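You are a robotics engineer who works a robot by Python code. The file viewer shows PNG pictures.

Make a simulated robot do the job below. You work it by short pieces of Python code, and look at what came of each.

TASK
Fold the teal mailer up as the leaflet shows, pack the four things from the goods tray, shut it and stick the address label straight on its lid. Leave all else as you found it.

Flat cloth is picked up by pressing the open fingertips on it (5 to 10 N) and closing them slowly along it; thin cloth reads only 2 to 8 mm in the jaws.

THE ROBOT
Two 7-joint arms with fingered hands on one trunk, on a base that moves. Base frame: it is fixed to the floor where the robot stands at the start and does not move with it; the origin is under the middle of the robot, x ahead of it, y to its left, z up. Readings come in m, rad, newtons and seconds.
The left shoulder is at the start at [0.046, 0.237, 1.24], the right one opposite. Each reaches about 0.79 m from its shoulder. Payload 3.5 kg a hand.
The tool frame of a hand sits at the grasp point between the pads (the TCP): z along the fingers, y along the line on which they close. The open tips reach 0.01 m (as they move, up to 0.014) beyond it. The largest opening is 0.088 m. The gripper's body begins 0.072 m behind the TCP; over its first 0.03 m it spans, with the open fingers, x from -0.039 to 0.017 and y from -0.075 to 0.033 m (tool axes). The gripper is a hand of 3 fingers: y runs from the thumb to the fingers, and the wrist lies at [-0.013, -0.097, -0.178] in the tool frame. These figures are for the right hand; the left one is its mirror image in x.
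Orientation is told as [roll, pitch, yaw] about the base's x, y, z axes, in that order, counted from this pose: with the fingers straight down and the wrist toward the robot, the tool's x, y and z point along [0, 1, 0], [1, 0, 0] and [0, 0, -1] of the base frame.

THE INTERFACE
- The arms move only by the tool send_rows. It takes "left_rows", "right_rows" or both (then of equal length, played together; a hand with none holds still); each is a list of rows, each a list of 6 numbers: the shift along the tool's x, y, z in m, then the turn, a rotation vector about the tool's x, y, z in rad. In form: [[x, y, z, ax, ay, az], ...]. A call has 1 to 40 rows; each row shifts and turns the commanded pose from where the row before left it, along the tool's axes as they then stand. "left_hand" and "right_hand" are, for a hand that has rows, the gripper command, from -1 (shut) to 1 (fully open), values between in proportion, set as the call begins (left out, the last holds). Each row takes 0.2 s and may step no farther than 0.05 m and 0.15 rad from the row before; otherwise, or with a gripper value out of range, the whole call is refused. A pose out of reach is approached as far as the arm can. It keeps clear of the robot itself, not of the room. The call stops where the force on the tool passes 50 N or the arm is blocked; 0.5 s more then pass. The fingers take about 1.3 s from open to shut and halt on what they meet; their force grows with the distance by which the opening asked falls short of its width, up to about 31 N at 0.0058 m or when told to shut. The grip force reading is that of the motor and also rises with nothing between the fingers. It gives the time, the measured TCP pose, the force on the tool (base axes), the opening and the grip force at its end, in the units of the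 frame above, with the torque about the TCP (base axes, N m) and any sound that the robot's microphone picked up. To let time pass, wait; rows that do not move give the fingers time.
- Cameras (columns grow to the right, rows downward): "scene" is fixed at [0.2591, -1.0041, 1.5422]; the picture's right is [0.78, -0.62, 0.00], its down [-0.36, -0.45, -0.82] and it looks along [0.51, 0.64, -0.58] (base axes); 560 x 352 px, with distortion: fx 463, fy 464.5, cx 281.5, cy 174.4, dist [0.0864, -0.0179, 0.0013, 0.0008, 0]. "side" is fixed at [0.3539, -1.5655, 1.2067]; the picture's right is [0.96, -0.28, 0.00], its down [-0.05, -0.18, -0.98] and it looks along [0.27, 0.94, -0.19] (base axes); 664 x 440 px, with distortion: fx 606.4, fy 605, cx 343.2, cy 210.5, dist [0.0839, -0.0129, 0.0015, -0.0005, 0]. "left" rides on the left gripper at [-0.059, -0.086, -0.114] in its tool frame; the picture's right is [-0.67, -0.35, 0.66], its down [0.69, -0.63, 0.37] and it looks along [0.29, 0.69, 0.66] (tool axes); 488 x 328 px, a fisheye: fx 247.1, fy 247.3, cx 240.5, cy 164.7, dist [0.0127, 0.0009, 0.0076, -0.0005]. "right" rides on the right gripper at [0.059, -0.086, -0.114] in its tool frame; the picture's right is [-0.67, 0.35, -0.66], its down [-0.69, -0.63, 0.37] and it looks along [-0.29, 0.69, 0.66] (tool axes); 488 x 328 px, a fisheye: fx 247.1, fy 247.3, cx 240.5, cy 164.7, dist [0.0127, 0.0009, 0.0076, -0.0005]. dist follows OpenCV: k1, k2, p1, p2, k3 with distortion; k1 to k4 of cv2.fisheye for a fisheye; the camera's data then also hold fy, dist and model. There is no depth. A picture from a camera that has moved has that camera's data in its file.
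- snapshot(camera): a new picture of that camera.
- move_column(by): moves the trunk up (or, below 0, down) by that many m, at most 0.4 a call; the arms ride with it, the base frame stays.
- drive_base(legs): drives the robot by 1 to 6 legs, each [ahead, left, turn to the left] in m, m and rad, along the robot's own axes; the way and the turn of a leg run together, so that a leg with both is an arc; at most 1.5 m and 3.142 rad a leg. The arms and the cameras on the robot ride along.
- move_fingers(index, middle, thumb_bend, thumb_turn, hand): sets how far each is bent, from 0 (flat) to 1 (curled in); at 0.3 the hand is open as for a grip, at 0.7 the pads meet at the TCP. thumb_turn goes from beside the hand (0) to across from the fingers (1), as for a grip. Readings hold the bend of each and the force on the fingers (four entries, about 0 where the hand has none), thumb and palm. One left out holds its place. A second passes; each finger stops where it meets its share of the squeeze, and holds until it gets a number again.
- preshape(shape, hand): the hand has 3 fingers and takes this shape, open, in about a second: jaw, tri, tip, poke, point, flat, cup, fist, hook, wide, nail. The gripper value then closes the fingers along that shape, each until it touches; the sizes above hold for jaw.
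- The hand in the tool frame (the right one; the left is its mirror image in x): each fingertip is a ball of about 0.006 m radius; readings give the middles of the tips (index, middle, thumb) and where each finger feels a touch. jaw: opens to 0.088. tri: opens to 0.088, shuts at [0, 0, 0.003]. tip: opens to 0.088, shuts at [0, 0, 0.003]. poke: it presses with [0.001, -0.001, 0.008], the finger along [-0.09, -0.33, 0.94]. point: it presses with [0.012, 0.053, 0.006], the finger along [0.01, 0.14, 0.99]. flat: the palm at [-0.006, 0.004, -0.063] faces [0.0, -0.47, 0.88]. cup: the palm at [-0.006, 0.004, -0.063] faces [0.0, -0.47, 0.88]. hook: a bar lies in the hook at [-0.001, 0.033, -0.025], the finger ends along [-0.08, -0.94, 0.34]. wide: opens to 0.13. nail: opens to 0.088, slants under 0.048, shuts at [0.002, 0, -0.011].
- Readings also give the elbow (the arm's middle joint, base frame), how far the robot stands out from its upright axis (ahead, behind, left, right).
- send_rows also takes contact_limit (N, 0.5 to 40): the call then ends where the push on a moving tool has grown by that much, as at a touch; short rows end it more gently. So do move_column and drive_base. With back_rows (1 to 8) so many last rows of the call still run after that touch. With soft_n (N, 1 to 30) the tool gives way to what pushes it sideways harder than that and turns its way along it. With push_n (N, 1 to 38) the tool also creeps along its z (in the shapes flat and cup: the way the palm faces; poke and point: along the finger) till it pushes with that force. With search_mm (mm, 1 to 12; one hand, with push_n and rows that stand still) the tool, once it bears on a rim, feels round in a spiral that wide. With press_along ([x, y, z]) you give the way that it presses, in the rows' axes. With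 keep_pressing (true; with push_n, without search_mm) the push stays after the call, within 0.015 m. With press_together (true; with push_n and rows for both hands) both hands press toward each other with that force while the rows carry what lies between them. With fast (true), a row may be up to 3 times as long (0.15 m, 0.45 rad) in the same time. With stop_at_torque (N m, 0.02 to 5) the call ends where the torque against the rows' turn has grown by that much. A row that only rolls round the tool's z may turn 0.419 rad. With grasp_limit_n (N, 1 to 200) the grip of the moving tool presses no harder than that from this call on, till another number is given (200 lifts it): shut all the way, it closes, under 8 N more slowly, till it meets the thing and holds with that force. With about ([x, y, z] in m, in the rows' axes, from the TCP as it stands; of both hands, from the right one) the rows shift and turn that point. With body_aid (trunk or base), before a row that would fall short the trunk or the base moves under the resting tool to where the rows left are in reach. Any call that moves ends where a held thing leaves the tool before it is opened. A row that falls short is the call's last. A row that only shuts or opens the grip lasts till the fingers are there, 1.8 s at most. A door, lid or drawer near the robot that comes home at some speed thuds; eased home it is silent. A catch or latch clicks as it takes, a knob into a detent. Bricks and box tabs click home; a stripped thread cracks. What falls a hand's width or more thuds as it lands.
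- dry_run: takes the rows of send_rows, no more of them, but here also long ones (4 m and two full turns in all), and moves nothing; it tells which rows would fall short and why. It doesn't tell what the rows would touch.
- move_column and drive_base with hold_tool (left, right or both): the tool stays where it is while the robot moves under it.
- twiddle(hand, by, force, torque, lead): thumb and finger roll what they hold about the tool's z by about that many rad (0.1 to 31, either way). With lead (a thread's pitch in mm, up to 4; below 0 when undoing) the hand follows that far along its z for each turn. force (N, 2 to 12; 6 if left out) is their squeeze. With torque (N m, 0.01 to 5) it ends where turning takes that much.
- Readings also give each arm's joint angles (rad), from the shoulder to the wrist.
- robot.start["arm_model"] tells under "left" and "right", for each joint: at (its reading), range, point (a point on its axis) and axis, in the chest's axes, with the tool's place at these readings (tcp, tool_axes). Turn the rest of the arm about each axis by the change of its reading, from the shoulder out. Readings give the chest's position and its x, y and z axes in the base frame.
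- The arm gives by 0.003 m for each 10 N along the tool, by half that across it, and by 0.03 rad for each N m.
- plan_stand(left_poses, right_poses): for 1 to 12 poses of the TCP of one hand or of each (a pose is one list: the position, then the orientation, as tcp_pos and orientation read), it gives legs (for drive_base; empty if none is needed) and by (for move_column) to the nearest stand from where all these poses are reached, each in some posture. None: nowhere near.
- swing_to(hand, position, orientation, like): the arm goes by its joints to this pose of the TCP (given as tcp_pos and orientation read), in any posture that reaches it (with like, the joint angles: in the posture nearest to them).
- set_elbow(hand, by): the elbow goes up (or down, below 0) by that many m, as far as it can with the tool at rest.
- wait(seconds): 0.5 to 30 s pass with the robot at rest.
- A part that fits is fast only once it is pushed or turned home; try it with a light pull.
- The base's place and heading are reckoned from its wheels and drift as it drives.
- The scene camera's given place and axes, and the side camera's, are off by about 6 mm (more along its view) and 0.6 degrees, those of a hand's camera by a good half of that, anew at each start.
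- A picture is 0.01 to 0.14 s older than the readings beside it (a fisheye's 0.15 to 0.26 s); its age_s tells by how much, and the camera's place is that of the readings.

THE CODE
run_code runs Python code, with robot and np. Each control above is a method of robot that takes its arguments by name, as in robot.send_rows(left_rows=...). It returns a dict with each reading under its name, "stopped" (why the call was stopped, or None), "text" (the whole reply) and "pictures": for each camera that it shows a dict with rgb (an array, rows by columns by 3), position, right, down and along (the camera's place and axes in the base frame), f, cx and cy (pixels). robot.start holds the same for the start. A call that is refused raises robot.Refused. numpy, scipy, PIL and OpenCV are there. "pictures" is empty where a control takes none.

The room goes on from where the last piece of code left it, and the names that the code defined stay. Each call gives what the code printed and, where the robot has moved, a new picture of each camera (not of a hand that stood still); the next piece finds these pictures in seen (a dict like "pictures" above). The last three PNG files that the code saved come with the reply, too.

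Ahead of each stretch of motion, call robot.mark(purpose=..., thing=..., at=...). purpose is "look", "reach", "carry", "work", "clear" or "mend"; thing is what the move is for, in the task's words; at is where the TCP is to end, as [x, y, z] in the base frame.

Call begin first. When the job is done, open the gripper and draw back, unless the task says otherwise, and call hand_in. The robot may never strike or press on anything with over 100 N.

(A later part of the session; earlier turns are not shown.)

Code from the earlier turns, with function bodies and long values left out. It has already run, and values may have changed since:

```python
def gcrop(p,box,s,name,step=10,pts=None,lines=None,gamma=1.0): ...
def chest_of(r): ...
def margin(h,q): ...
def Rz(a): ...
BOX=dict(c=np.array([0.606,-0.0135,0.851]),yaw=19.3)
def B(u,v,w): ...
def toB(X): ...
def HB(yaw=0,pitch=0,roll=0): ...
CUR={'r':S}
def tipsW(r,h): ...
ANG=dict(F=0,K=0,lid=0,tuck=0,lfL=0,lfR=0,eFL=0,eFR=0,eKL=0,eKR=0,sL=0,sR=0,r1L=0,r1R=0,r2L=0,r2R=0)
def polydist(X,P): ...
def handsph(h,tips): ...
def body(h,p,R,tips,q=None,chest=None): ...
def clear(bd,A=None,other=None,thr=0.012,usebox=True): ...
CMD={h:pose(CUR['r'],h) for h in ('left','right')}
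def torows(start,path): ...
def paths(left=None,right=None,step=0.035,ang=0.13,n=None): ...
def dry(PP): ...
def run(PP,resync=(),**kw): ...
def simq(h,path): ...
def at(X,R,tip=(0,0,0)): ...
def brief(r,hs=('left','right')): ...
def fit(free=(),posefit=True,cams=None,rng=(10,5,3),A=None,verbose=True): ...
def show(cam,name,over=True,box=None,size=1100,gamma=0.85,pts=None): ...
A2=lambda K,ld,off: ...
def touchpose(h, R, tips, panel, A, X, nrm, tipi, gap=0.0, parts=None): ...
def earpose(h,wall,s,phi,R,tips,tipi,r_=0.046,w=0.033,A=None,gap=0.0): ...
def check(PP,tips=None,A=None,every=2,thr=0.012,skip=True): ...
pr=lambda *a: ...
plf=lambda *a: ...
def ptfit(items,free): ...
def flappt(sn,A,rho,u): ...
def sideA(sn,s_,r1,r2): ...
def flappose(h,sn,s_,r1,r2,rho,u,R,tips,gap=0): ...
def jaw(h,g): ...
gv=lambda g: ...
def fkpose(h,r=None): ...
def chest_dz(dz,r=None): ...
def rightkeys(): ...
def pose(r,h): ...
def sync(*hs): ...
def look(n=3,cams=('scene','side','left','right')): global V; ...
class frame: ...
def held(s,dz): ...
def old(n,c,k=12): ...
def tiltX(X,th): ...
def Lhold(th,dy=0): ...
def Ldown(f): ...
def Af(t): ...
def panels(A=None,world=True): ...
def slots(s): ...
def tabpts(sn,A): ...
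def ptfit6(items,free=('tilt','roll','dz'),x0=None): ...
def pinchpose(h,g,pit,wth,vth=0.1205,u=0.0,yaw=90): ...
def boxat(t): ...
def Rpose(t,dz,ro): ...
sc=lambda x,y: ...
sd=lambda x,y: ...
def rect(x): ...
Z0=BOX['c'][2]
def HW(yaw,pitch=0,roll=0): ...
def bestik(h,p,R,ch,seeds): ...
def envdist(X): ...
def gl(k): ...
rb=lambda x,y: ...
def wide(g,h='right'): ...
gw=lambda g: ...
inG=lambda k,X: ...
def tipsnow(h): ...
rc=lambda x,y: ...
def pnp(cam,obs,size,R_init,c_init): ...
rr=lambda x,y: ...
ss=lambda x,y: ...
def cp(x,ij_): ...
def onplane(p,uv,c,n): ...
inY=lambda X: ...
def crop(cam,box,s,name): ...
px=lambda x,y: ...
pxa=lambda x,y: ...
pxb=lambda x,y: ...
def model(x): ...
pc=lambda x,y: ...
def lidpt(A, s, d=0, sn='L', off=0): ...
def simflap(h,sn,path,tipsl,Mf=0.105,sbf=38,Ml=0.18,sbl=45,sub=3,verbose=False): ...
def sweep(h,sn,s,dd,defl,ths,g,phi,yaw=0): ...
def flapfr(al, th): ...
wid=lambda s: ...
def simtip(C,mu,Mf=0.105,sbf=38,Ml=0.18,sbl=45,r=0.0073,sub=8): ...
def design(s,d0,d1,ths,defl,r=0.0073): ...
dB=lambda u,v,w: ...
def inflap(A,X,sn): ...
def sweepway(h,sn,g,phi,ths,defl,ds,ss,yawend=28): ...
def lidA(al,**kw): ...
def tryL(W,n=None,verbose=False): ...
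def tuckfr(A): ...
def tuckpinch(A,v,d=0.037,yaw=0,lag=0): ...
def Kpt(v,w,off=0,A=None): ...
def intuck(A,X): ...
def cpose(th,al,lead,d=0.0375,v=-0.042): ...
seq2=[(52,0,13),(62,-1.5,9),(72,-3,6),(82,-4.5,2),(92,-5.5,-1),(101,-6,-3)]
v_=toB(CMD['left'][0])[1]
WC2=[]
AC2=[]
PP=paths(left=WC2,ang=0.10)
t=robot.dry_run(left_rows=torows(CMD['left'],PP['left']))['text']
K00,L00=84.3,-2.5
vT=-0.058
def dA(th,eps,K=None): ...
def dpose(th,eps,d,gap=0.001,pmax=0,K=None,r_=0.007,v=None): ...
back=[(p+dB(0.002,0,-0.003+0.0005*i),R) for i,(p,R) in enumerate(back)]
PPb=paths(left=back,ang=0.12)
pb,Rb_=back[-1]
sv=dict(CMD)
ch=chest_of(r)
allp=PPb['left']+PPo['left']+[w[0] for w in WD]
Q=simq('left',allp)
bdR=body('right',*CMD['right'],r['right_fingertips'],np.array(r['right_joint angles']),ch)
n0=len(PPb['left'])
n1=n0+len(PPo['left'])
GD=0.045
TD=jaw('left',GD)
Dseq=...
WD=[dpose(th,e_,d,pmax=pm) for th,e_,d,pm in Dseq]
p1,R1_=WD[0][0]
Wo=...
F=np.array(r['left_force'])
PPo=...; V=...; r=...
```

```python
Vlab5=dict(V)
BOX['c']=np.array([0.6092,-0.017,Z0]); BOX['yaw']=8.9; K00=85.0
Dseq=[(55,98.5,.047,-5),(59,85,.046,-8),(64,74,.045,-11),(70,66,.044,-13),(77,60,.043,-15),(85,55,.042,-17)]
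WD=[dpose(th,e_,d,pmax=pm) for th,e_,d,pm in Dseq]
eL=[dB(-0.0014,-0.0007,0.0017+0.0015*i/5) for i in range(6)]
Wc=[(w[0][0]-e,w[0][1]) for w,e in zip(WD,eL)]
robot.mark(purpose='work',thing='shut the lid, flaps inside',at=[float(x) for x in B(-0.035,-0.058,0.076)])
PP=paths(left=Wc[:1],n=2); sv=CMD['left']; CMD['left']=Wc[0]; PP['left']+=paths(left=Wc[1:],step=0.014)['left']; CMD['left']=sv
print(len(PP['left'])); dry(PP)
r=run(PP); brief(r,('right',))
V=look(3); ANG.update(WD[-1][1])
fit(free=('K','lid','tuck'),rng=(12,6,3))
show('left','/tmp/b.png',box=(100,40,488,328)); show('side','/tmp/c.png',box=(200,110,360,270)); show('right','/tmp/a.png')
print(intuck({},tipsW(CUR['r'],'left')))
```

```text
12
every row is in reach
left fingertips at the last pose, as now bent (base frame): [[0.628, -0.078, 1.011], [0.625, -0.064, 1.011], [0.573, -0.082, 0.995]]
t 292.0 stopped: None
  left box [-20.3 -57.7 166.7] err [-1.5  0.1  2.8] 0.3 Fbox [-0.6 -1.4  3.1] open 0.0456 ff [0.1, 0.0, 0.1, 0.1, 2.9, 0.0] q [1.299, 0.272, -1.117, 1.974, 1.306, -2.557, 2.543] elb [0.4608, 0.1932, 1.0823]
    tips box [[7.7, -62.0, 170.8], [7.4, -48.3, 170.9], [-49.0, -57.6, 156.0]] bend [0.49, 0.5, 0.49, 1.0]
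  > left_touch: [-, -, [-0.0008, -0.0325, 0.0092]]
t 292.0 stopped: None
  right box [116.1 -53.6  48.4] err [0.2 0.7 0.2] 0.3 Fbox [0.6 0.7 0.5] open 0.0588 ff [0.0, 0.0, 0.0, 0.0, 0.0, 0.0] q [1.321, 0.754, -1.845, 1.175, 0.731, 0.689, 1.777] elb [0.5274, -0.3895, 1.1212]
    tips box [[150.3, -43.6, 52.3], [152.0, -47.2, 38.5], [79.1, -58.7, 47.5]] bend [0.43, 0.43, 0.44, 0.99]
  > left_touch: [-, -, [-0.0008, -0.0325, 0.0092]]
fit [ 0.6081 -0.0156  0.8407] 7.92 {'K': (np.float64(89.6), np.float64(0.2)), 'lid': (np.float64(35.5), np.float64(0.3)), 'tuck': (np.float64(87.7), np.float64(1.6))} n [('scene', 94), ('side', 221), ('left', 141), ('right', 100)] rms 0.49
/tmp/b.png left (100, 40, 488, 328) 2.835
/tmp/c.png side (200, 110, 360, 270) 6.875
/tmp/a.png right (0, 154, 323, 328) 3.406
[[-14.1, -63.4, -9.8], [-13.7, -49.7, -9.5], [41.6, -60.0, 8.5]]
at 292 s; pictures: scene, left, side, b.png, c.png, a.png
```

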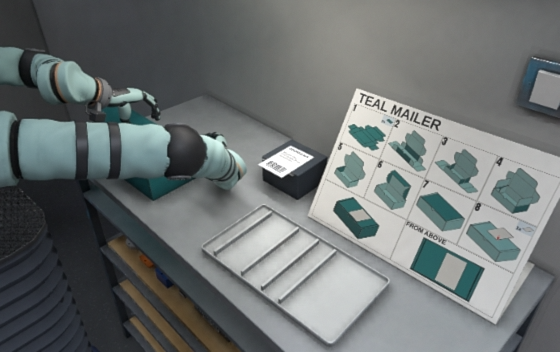

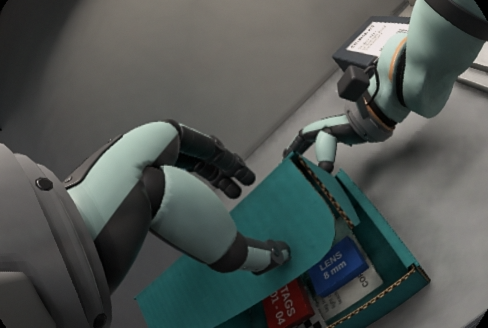

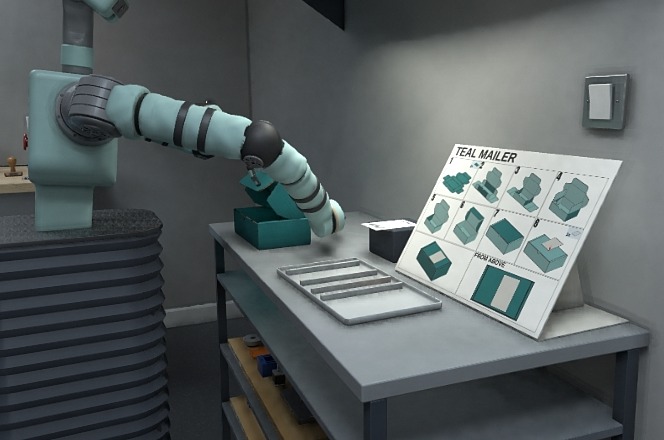

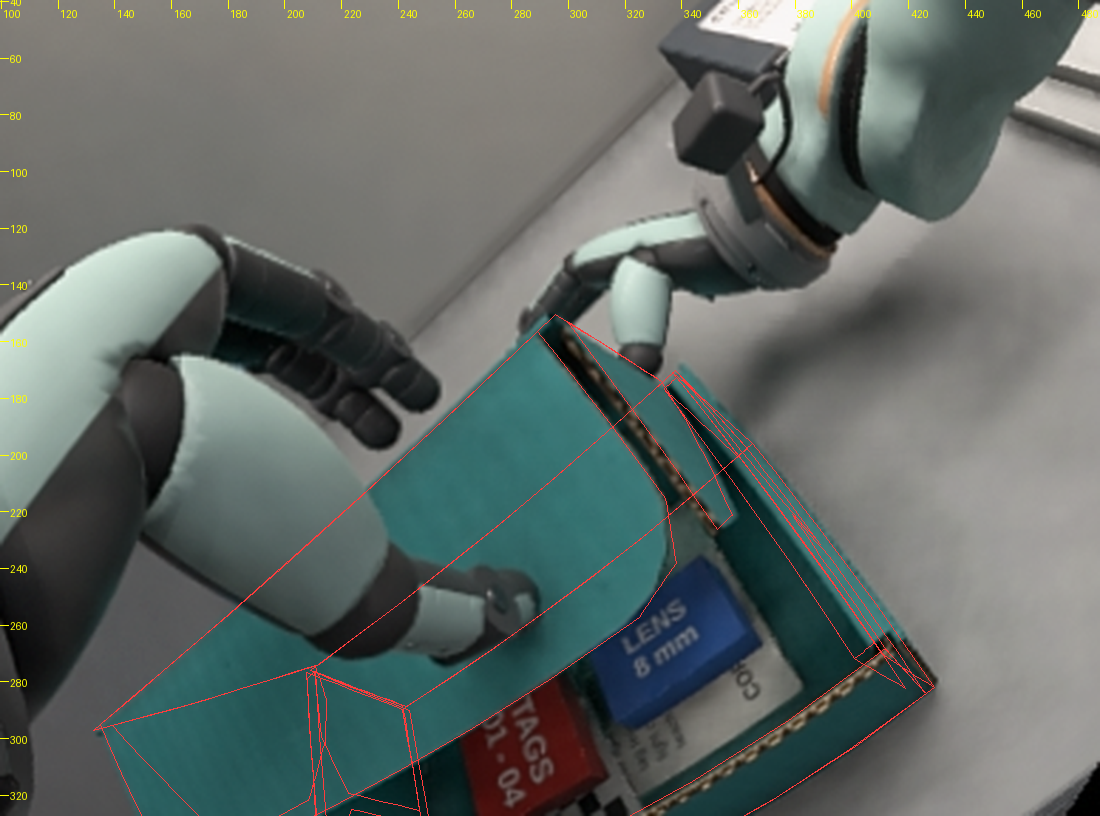

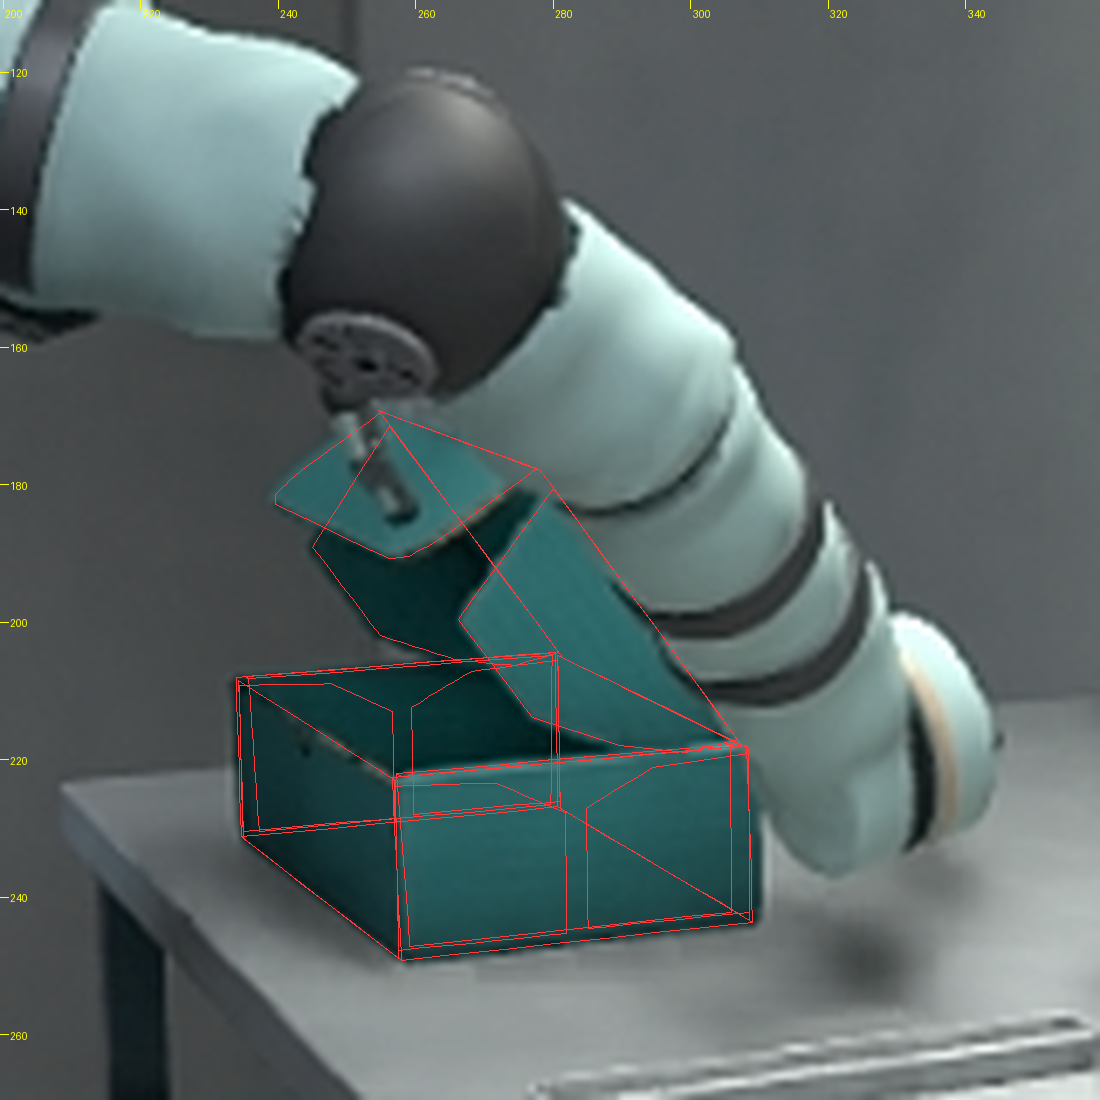

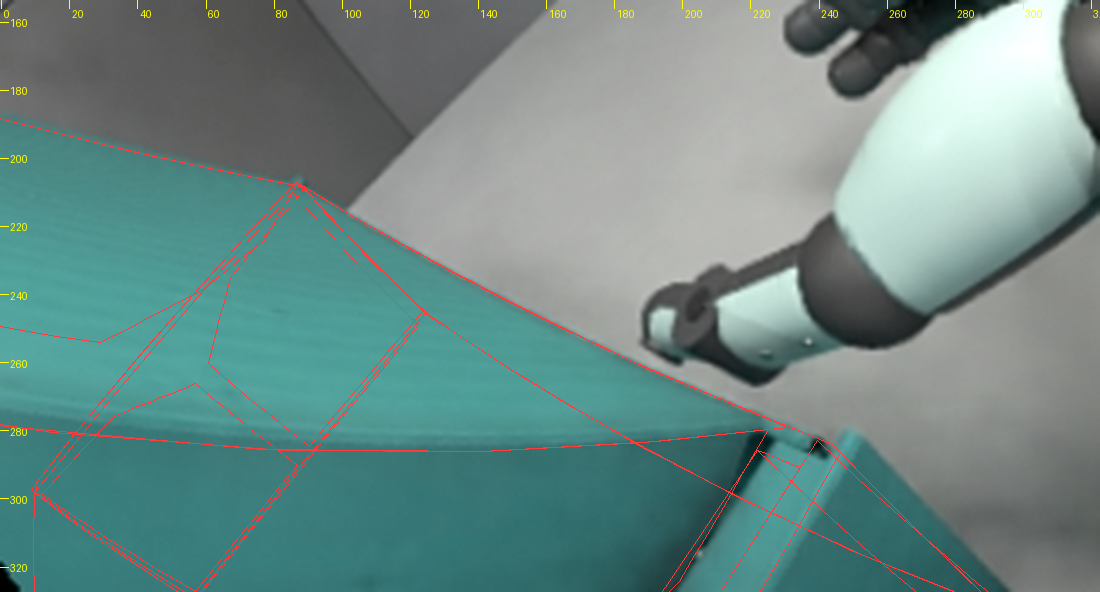

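```python
BOX['c']=np.array([0.6083,-0.016,Z0]); BOX['yaw']=8.1
r=CUR['r']; pR,RR=pose(r,'right'); kn=toB(pR+RR@np.array([0.0015,-0.048,-0.0148])); print('knuckle',kn*1000)
gapR=kn[0]-0.0680; print(gapR)
vT=float(toB(tipsW(r,'left')[2])[1])
Dseq=[(93,50,.0405,-18),(100,45,.0395,-19),(105,40,.0385,-20),(108,35,.038,-21),(108.5,31,.0378,-22)]
WD=[dpose(th,e_,d,pmax=pm,K=90,r_=0.0072) for th,e_,d,pm in Dseq]; print([w[2] for w in WD])
eL=[dB(-0.0016-0.0003*i,0,0.0028) for i in range(5)]
Wc=[(w[0][0]-e,w[0][1]) for w,e in zip(WD,eL)]
PP=paths(left=Wc,step=0.010); n=len(PP['left']); cR=CMD['right']
PP['right']=[(cR[0]+dB(-(gapR+0.0005)*min(1,(i+1)/2),0,0),cR[1]) for i in range(n)]
r=run(PP)
V=look(3); ANG.update(WD[-1][1])
fit(free=('K','lid','tuck'),rng=(8,4))
show('left','/tmp/b.png',box=(100,60,488,328)); show('side','/tmp/c.png',box=(210,150,330,260)); gcrop(V['left'],(200,150,420,328),5,'/tmp/a.png',step=20)
print(intuck({},tipsW(CUR['r'],'left'))); c,e,nl,t,nt,_=tuckfr({}); print('edge',(c+t*0.0585)*1000)
```

```text
knuckle [ 73.2181897  -75.91486278  54.30905222]
0.00521818970378124
[np.float64(-18.0), np.float64(-19.0), np.float64(-20.0), np.float64(-21.0), np.float64(-23.75)]
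t 293.7 stopped: None
  left box [-33.1 -61.5 109.1] err [-2.2 -1.6  1.4] 0.4 Fbox [-3.   0.2  2.3] open 0.0469 ff [0.1, 0.0, 0.0, 0.0, 4.3, 0.0] q [1.215, 0.262, -1.325, 1.979, 1.0, -2.452, 2.567] elb [0.4457, 0.1967, 1.0541]
    tips box [[-5.7, -65.8, 116.4], [-6.0, -52.1, 116.5], [-58.0, -61.3, 94.5]] bend [0.49, 0.5, 0.48, 1.0]
  right box [112.3 -55.2  49.6] err [ 0.6 -1.4  1.4] 0.4 Fbox [1.3 0.  0.7] open 0.0587 ff [0.0, 0.1, 0.0, 0.0, 1.5, 0.0] q [1.314, 0.77, -1.834, 1.204, 0.738, 0.675, 1.763] elb [0.5254, -0.3928, 1.1192]
    tips box [[146.3, -44.6, 53.6], [148.1, -48.2, 39.7], [76.6, -60.0, 47.6]] bend [0.43, 0.43, 0.44, 0.99]
  > left_touch: [-, -, [0.0001, -0.0267, 0.0063]]
  > right_touch: [-, -, [-0.0001, -0.0475, -0.0138]]
fit [ 0.6103 -0.0162  0.8407] 7.87 {'K': (np.float64(89.5), np.float64(0.3)), 'lid': (np.float64(60.0), np.float64(0.3)), 'tuck': (np.float64(103.2), np.float64(1.8))} n [('scene', 65), ('side', 274), ('left', 123), ('right', 102)] rms 0.61
/tmp/b.png left (100, 60, 488, 328) 2.835
/tmp/c.png side (210, 150, 330, 260) 9.167
[[3.1, -65.3, -39.8], [3.1, -51.6, -39.5], [39.6, -61.1, 3.6]]
edge [-61.92614118   0.          75.43891123]
at 294 s; pictures: scene, right, left, side, b.png, c.png, a.png
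```

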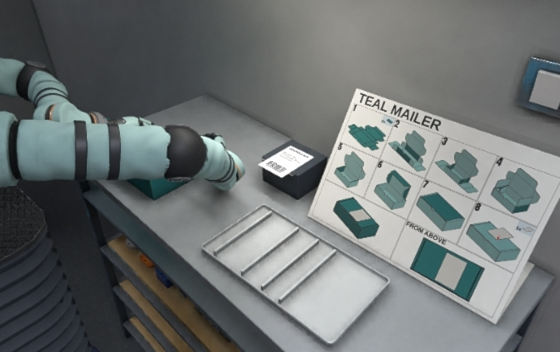

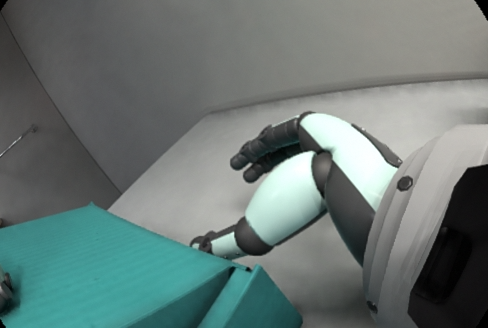

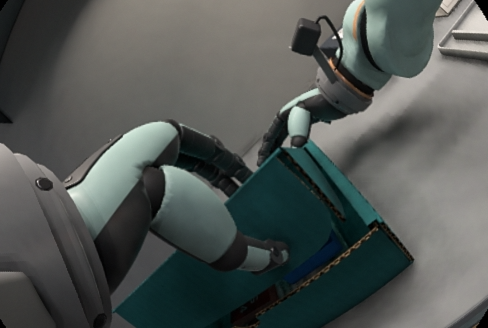

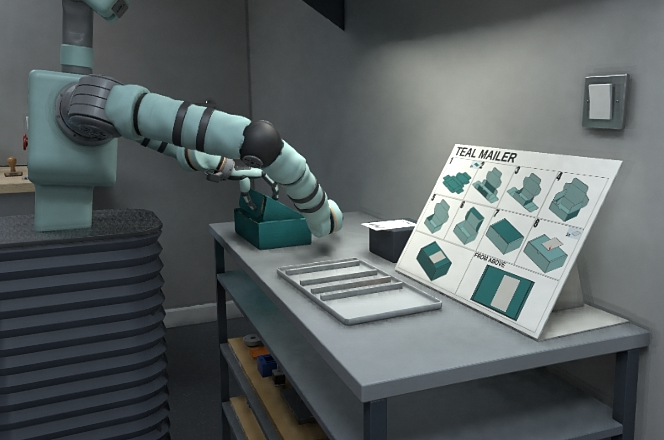

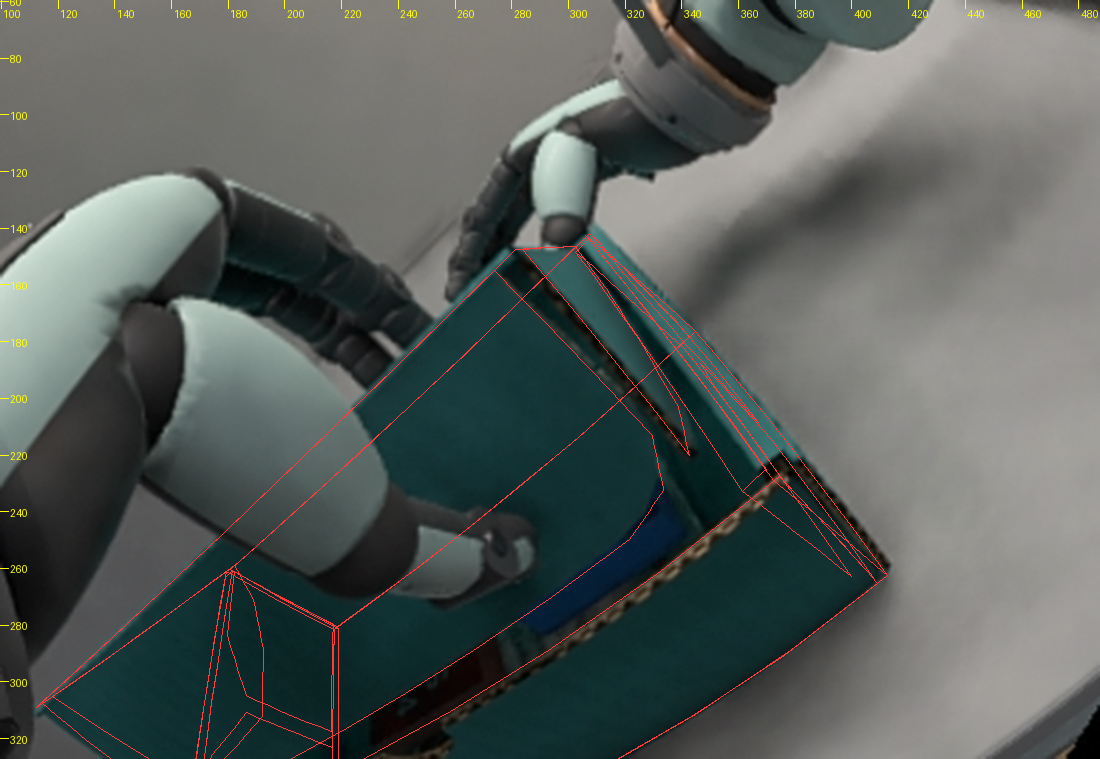

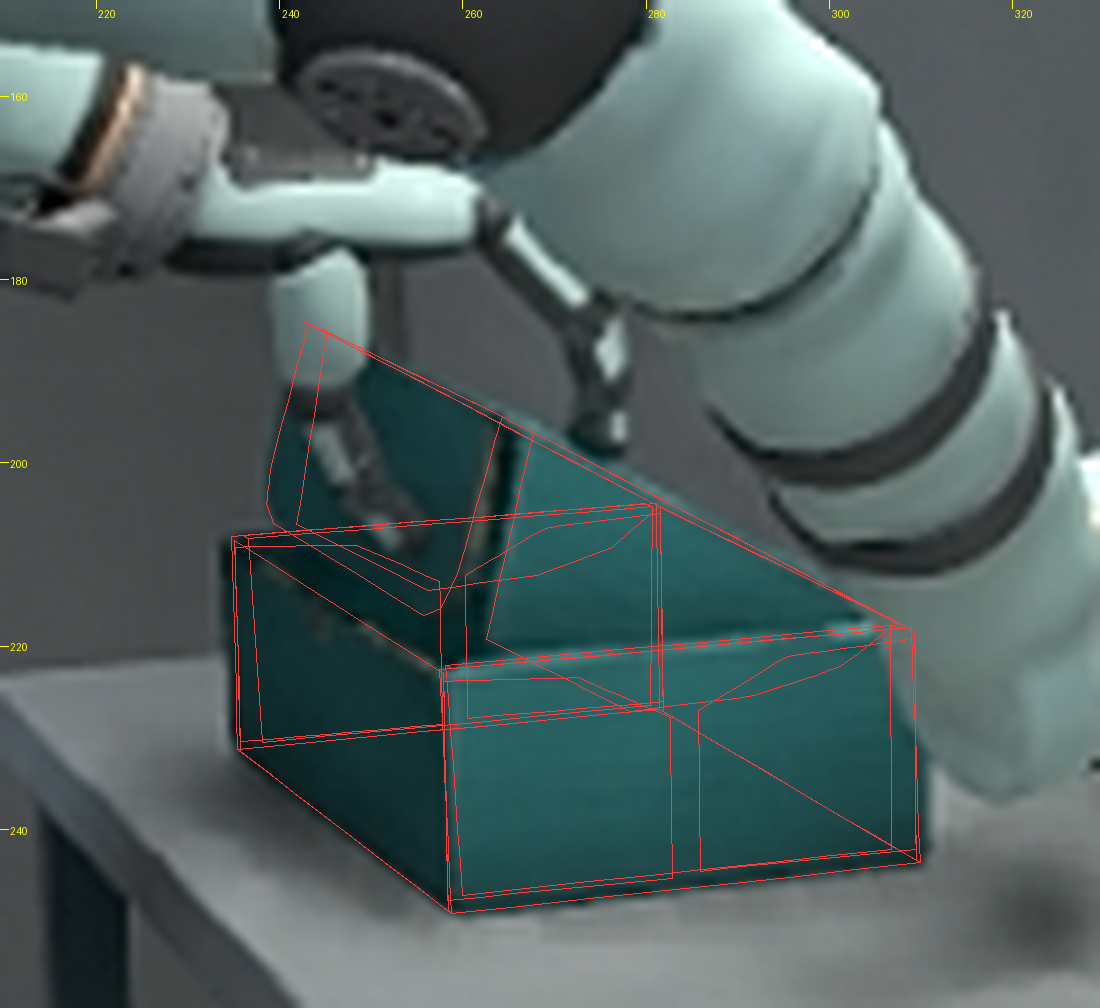

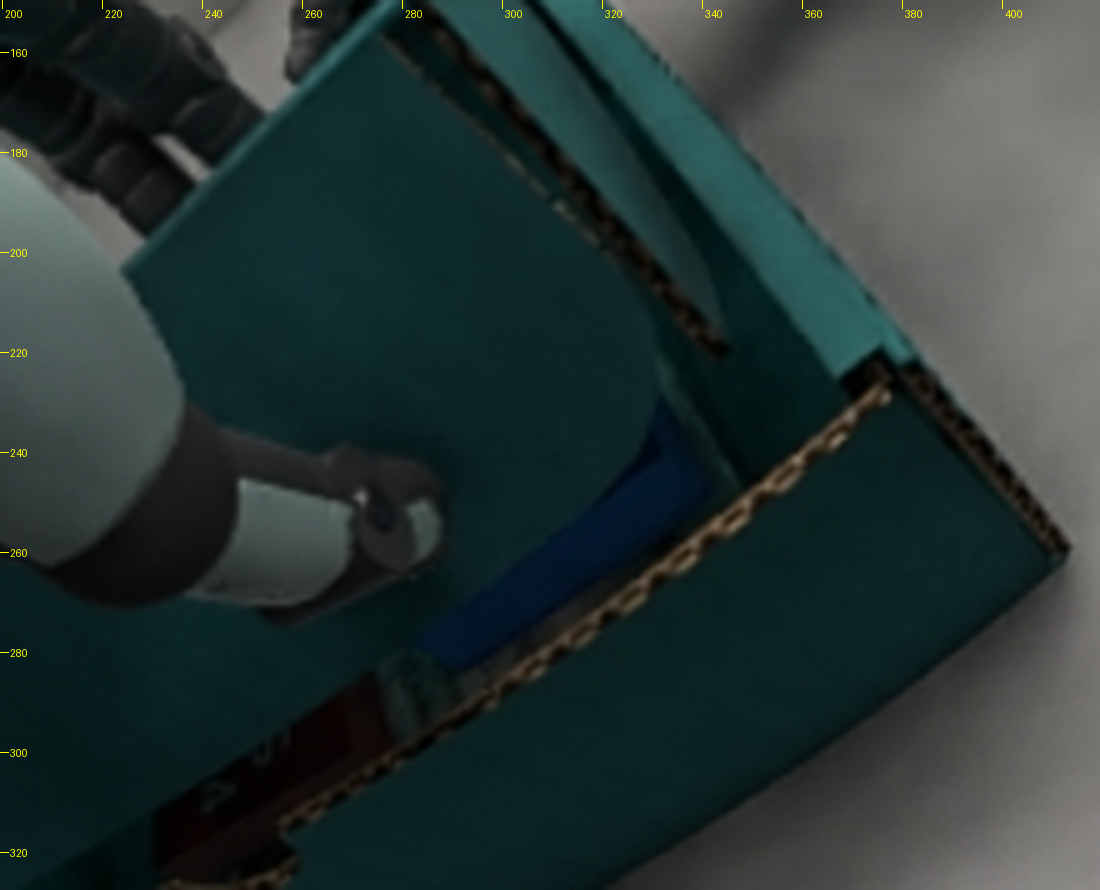

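```python
r=CUR['r']; vT=float(toB(tipsW(r,'left')[2])[1]); GDn=0.0469; TD=jaw('left',GDn)
ref=dpose(106.8,30.5,0.0393,pmax=-23.75,K=89.5,r_=0.0062,gap=-0.01)
print('ref vs measured',((pose(r,'left')[0]-ref[0][0])@Rz(BOX['yaw'])*1000).round(1))
offs=CMD['left'][0]-ref[0][0]
Dseq=[(108,28.5,.0392,-24),(108,26,.039,-24),(107.5,23.5,.039,-24),(106,21,.039,-24)]
WD=[dpose(th,e_,d,pmax=pm,K=89.5,r_=0.0062,gap=0.0003) for th,e_,d,pm in Dseq]; print([w[2] for w in WD])
for w in WD:
    c,e,nl,t,nt,_=tuckfr(w[1]); print('edge',((c+t*0.0585)*1000).round(1),'thumb',(toB(w[0][0]+w[0][1]@TD[2])*1000).round(1))
PP={'left':[(w[0][0]+offs,w[0][1]) for w in WD]}
r=run(PP,contact_limit=5); brief(r,('right',))
V=look(3); ANG.update(WD[-1][1])
fit(free=('K','lid'),rng=(8,4))
show('left','/tmp/b.png',box=(100,60,488,328),gamma=0.6); show('side','/tmp/c.png',box=(210,150,330,260)); gcrop(V['left'],(200,130,420,328),5,'/tmp/a.png',step=20,gamma=0.6)
print(intuck({},tipsW(CUR['r'],'left')))
```

```text
ref vs measured [-1.8  0.4  0.6]
[np.float64(-24.5), np.float64(-26.75), np.float64(-29.25), np.float64(-32.0)]
edge [-57.4   0.   69.8] thumb [-60.  -61.1  89.9]
edge [-57.5   0.   64.3] thumb [-60.9 -61.1  84.5]
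edge [-57.8   0.   59. ] thumb [-61.9 -61.1  79. ]
edge [-58.9   0.   53.6] thumb [-63.4 -61.1  73.6]
t 295.0 stopped: None
  left box [-39.5 -59.8  92. ] err [-1.1 -0.2  1.5] 0.5 Fbox [-2.9  0.   1.3] open 0.0449 ff [0.8, 1.2, 0.0, 0.0, 3.6, 0.0] q [1.164, 0.243, -1.436, 1.974, 0.792, -2.473, 2.616] elb [0.4396, 0.1966, 1.0376]
    tips box [[-14.1, -65.2, 105.2], [-13.1, -49.7, 104.4], [-62.1, -59.3, 75.5]] bend [0.49, 0.49, 0.5, 1.0]
  > left_touch: [[-0.0049, 0.0258, 0.0065], [0.0089, 0.0251, 0.006], [-0.0002, -0.0236, 0.0049]]
  > right_touch: [-, -, [0.0032, -0.0444, 0.0035]]
t 295.0 stopped: None
  right box [111.6 -52.7  49.5] err [1.6 0.2 1.4] 0.4 Fbox [ 0.7 -0.6  0. ] open 0.0618 ff [0.0, 0.1, 0.0, 0.1, 1.6, 0.0] q [1.318, 0.777, -1.831, 1.215, 0.742, 0.67, 1.759] elb [0.5262, -0.3958, 1.118]
    tips box [[145.5, -42.0, 53.6], [147.4, -45.6, 39.7], [74.1, -56.9, 48.6]] bend [0.43, 0.43, 0.41, 0.99]
  > left_touch: [[-0.0049, 0.0258, 0.0065], [0.0089, 0.0251, 0.006], [-0.0002, -0.0236, 0.0049]]
  > right_touch: [-, -, [0.0032, -0.0444, 0.0035]]
fit [ 0.6108 -0.0156  0.8407] 8.17 {'K': (np.float64(89.2), np.float64(0.3)), 'lid': (np.float64(68.6), np.float64(0.3))} n [('scene', 62), ('side', 216), ('left', 109), ('right', 100)] rms 0.68
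/tmp/b.png left (100, 60, 488, 328) 2.835
/tmp/c.png side (210, 150, 330, 260) 9.167
[[5.2, -65.7, -38.1], [5.9, -50.2, -39.3], [40.0, -59.5, 6.3]]
at 295 s; pictures: scene, right, left, side, b.png, c.png, a.png
```

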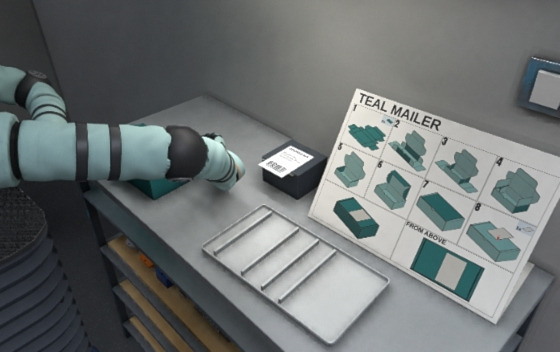

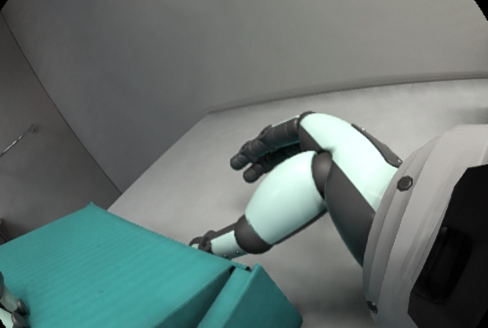

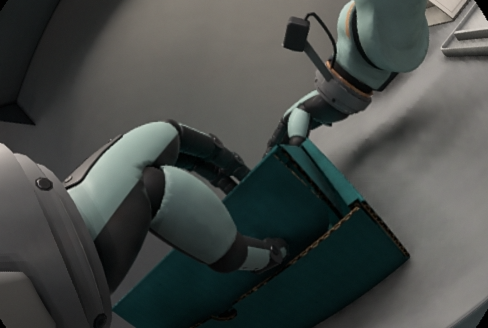

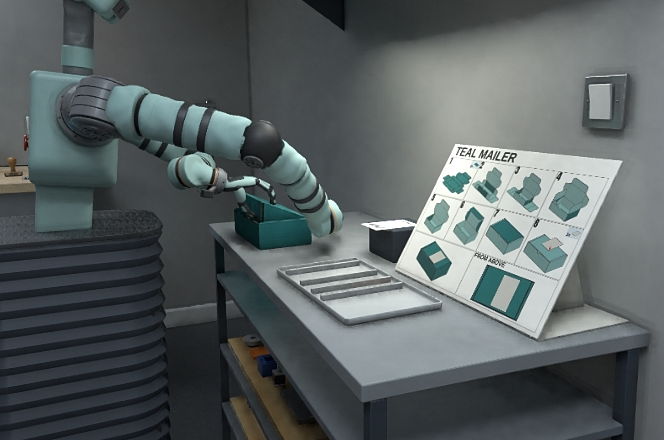

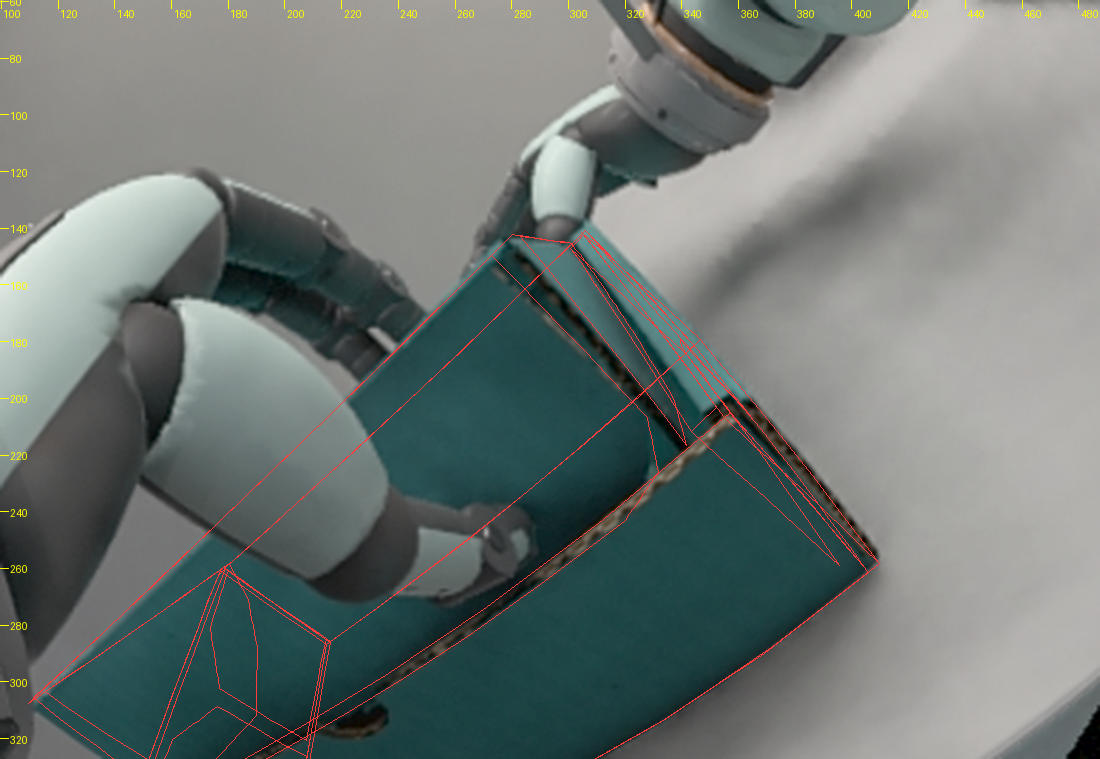

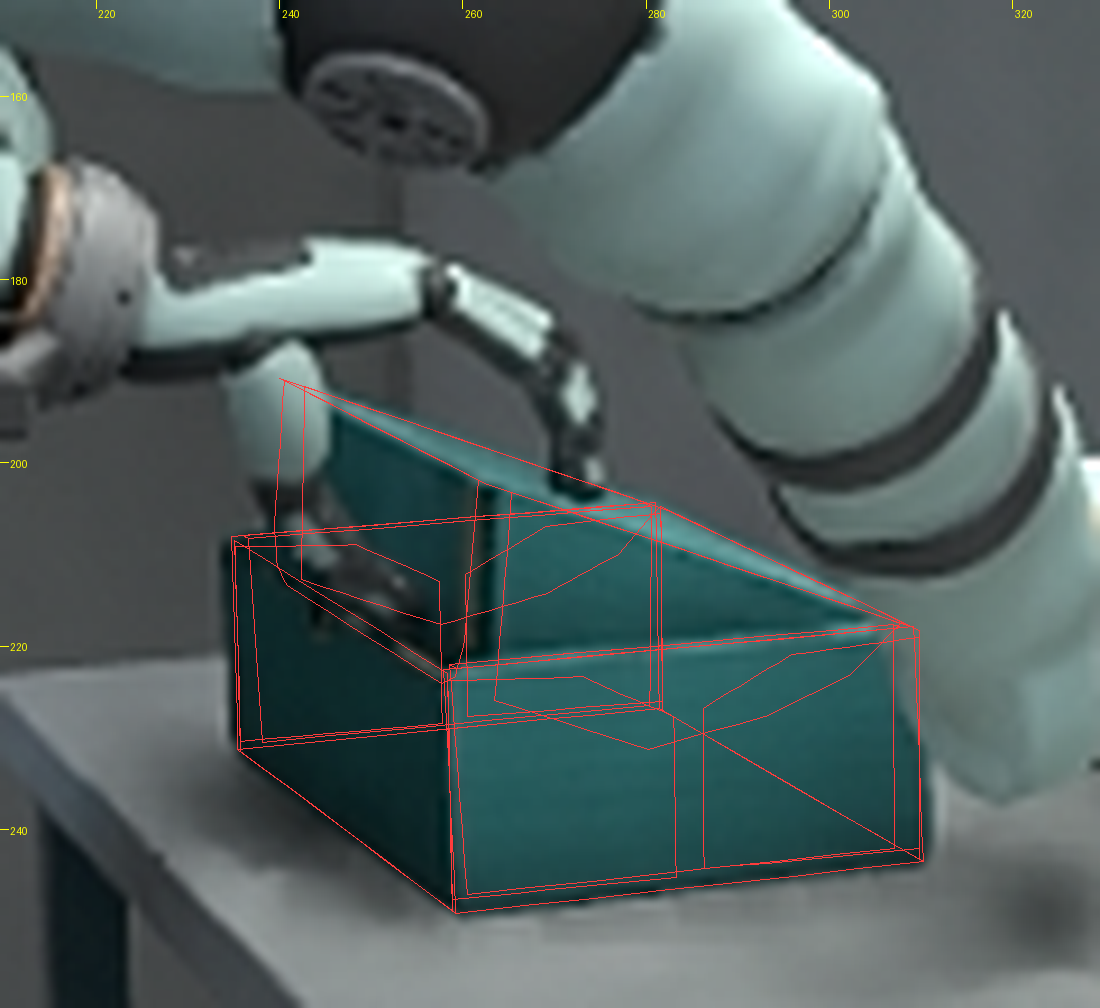

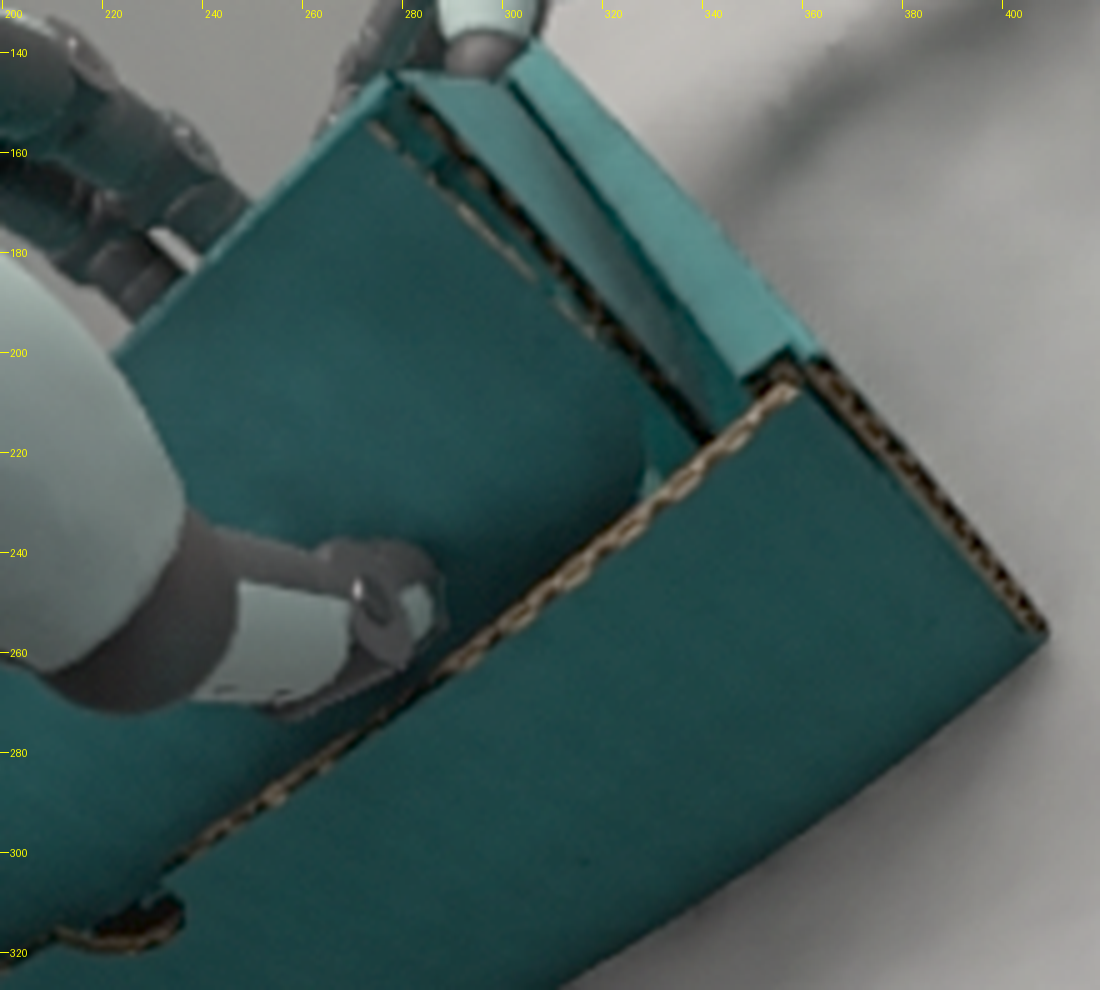

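```python
r=CUR['r']; Tm=np.array(r['left_fingertips']); ft=(Tm[0]+Tm[1])/2; Xf=toB(tipsW(r,'left')[:2].mean(0))
hinge0=np.array([0.0665+0.0645*np.cos(np.radians(89.3)),0.0655]); rel=Xf[[0,2]]-hinge0; eps0=22.2
ee=lambda e:np.array([-np.cos(np.radians(e)),np.sin(np.radians(e))]); nn=lambda e:np.array([np.sin(np.radians(e)),np.cos(np.radians(e))])
s0,h0=rel@ee(eps0),rel@nn(eps0); print('s,h',s0,h0)
errL=pose(r,'left')[0]-CMD['left'][0]
def fpose(eps,pit):
    roll_=0.006*np.radians((pit+32)+(eps0-eps))   # the tips roll toward the front edge
    X=hinge0+(s0+roll_*0.8)*ee(eps)+h0*nn(eps); p,R=at(B(X[0],Xf[1],X[1]),HB(0,pit,0),ft); return (p-errL,R)
Fseq=[(21.6,-27),(20.8,-21),(19.5,-14.5),(17.5,-8),(15,-2.5),(12,2),(9,4),(6,5)]
PP={'left':[fpose(*f) for f in Fseq]}
for (p,R),f in zip(PP['left'],Fseq): print(f,(toB(p+errL+R@Tm[2])*1000).round(1),(toB(p+errL+R@ft)*1000).round(1))
t=robot.dry_run(left_rows=torows(CMD['left'],PP['left']+[fpose(-1,5)]))['text']; print(t)
if 'every row is in reach' in t:
    r=run(PP,contact_limit=9); brief(r,('right',))
    V=look(3); ANG.update(K=89.3,lid=84.5,tuck=91)
    fit(free=('K','lid','F'),rng=(8,4))
    show('left','/tmp/b.png',box=(100,60,488,328),gamma=0.6); show('side','/tmp/c.png',box=(210,150,330,260))
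```

```text
s,h 0.09061339493436592 0.005457154288477712
(21.6, -27) [-66.3 -60.   79.3] [-15.4 -57.9 104.1]
(20.8, -21) [-69.7 -60.   83.8] [-16.5 -57.9 103.1]
(19.5, -14.5) [-73.  -60.   88.3] [-17.9 -57.9 101.5]
(17.5, -8) [-76.  -60.   91.8] [-19.8 -57.9  98.7]
(15, -2.5) [-78.4 -60.   93.6] [-21.8 -57.9  95. ]
(12, 2) [-80.4 -60.   93.5] [-23.8 -57.9  90.4]
(9, 4) [-81.9 -60.   90.7] [-25.4 -57.9  85.7]
(6, 5) [-83.  -60.   86.8] [-26.7 -57.9  80.9]
every row is in reach
left fingertips at the last pose, as now bent (base frame): [[0.593, -0.085, 0.91], [0.591, -0.07, 0.91], [0.537, -0.088, 0.916]]
t 297.1 stopped: None
  left box [-55.2 -60.7  86.3] err [-1.2 -0.6  1.5] 0.5 Fbox [-0.3  0.   2. ] open 0.0447 ff [1.6, 0.5, 0.1, 0.0, 0.0, 0.0] q [1.119, 0.213, -1.037, 1.861, 1.405, -2.44, 2.377] elb [0.4359, 0.1892, 1.0284]
    tips box [[-28.2, -65.6, 81.6], [-26.7, -51.6, 80.9], [-84.0, -60.7, 86.6]] bend [0.5, 0.49, 0.5, 1.0]
  > left_touch: [[-0.0086, 0.0304, 0.0106], [0.0071, 0.028, 0.0107], -]
t 297.1 stopped: None
  right box [110.3 -54.2  49.4] err [ 1.2 -0.3  1.2] 0.5 Fbox [ 0.4 -0.4  0. ] open 0.0598 ff [0.1, 0.0, 0.1, 0.0, 0.1, 0.1] q [1.316, 0.777, -1.831, 1.215, 0.744, 0.67, 1.758] elb [0.5265, -0.3941, 1.118]
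    tips box [[144.3, -43.8, 53.4], [146.2, -47.4, 39.5], [72.8, -58.1, 48.5]] bend [0.43, 0.43, 0.43, 0.99]
  > left_touch: [[-0.0086, 0.0304, 0.0106], [0.0071, 0.028, 0.0107], -]
fit [ 0.6074 -0.0169  0.8407] 7.95 {'K': (np.float64(88.0), np.float64(0.2)), 'lid': (np.float64(84.8), np.float64(0.4)), 'F': (np.float64(88.3), np.float64(1.1))} n [('scene', 66), ('side', 220), ('left', 139), ('right', 108)] rms 0.61
/tmp/b.png left (100, 60, 488, 328) 2.835
/tmp/c.png side (210, 150, 330, 260) 9.167
at 297 s; pictures: scene, left, side, b.png, c.png
```

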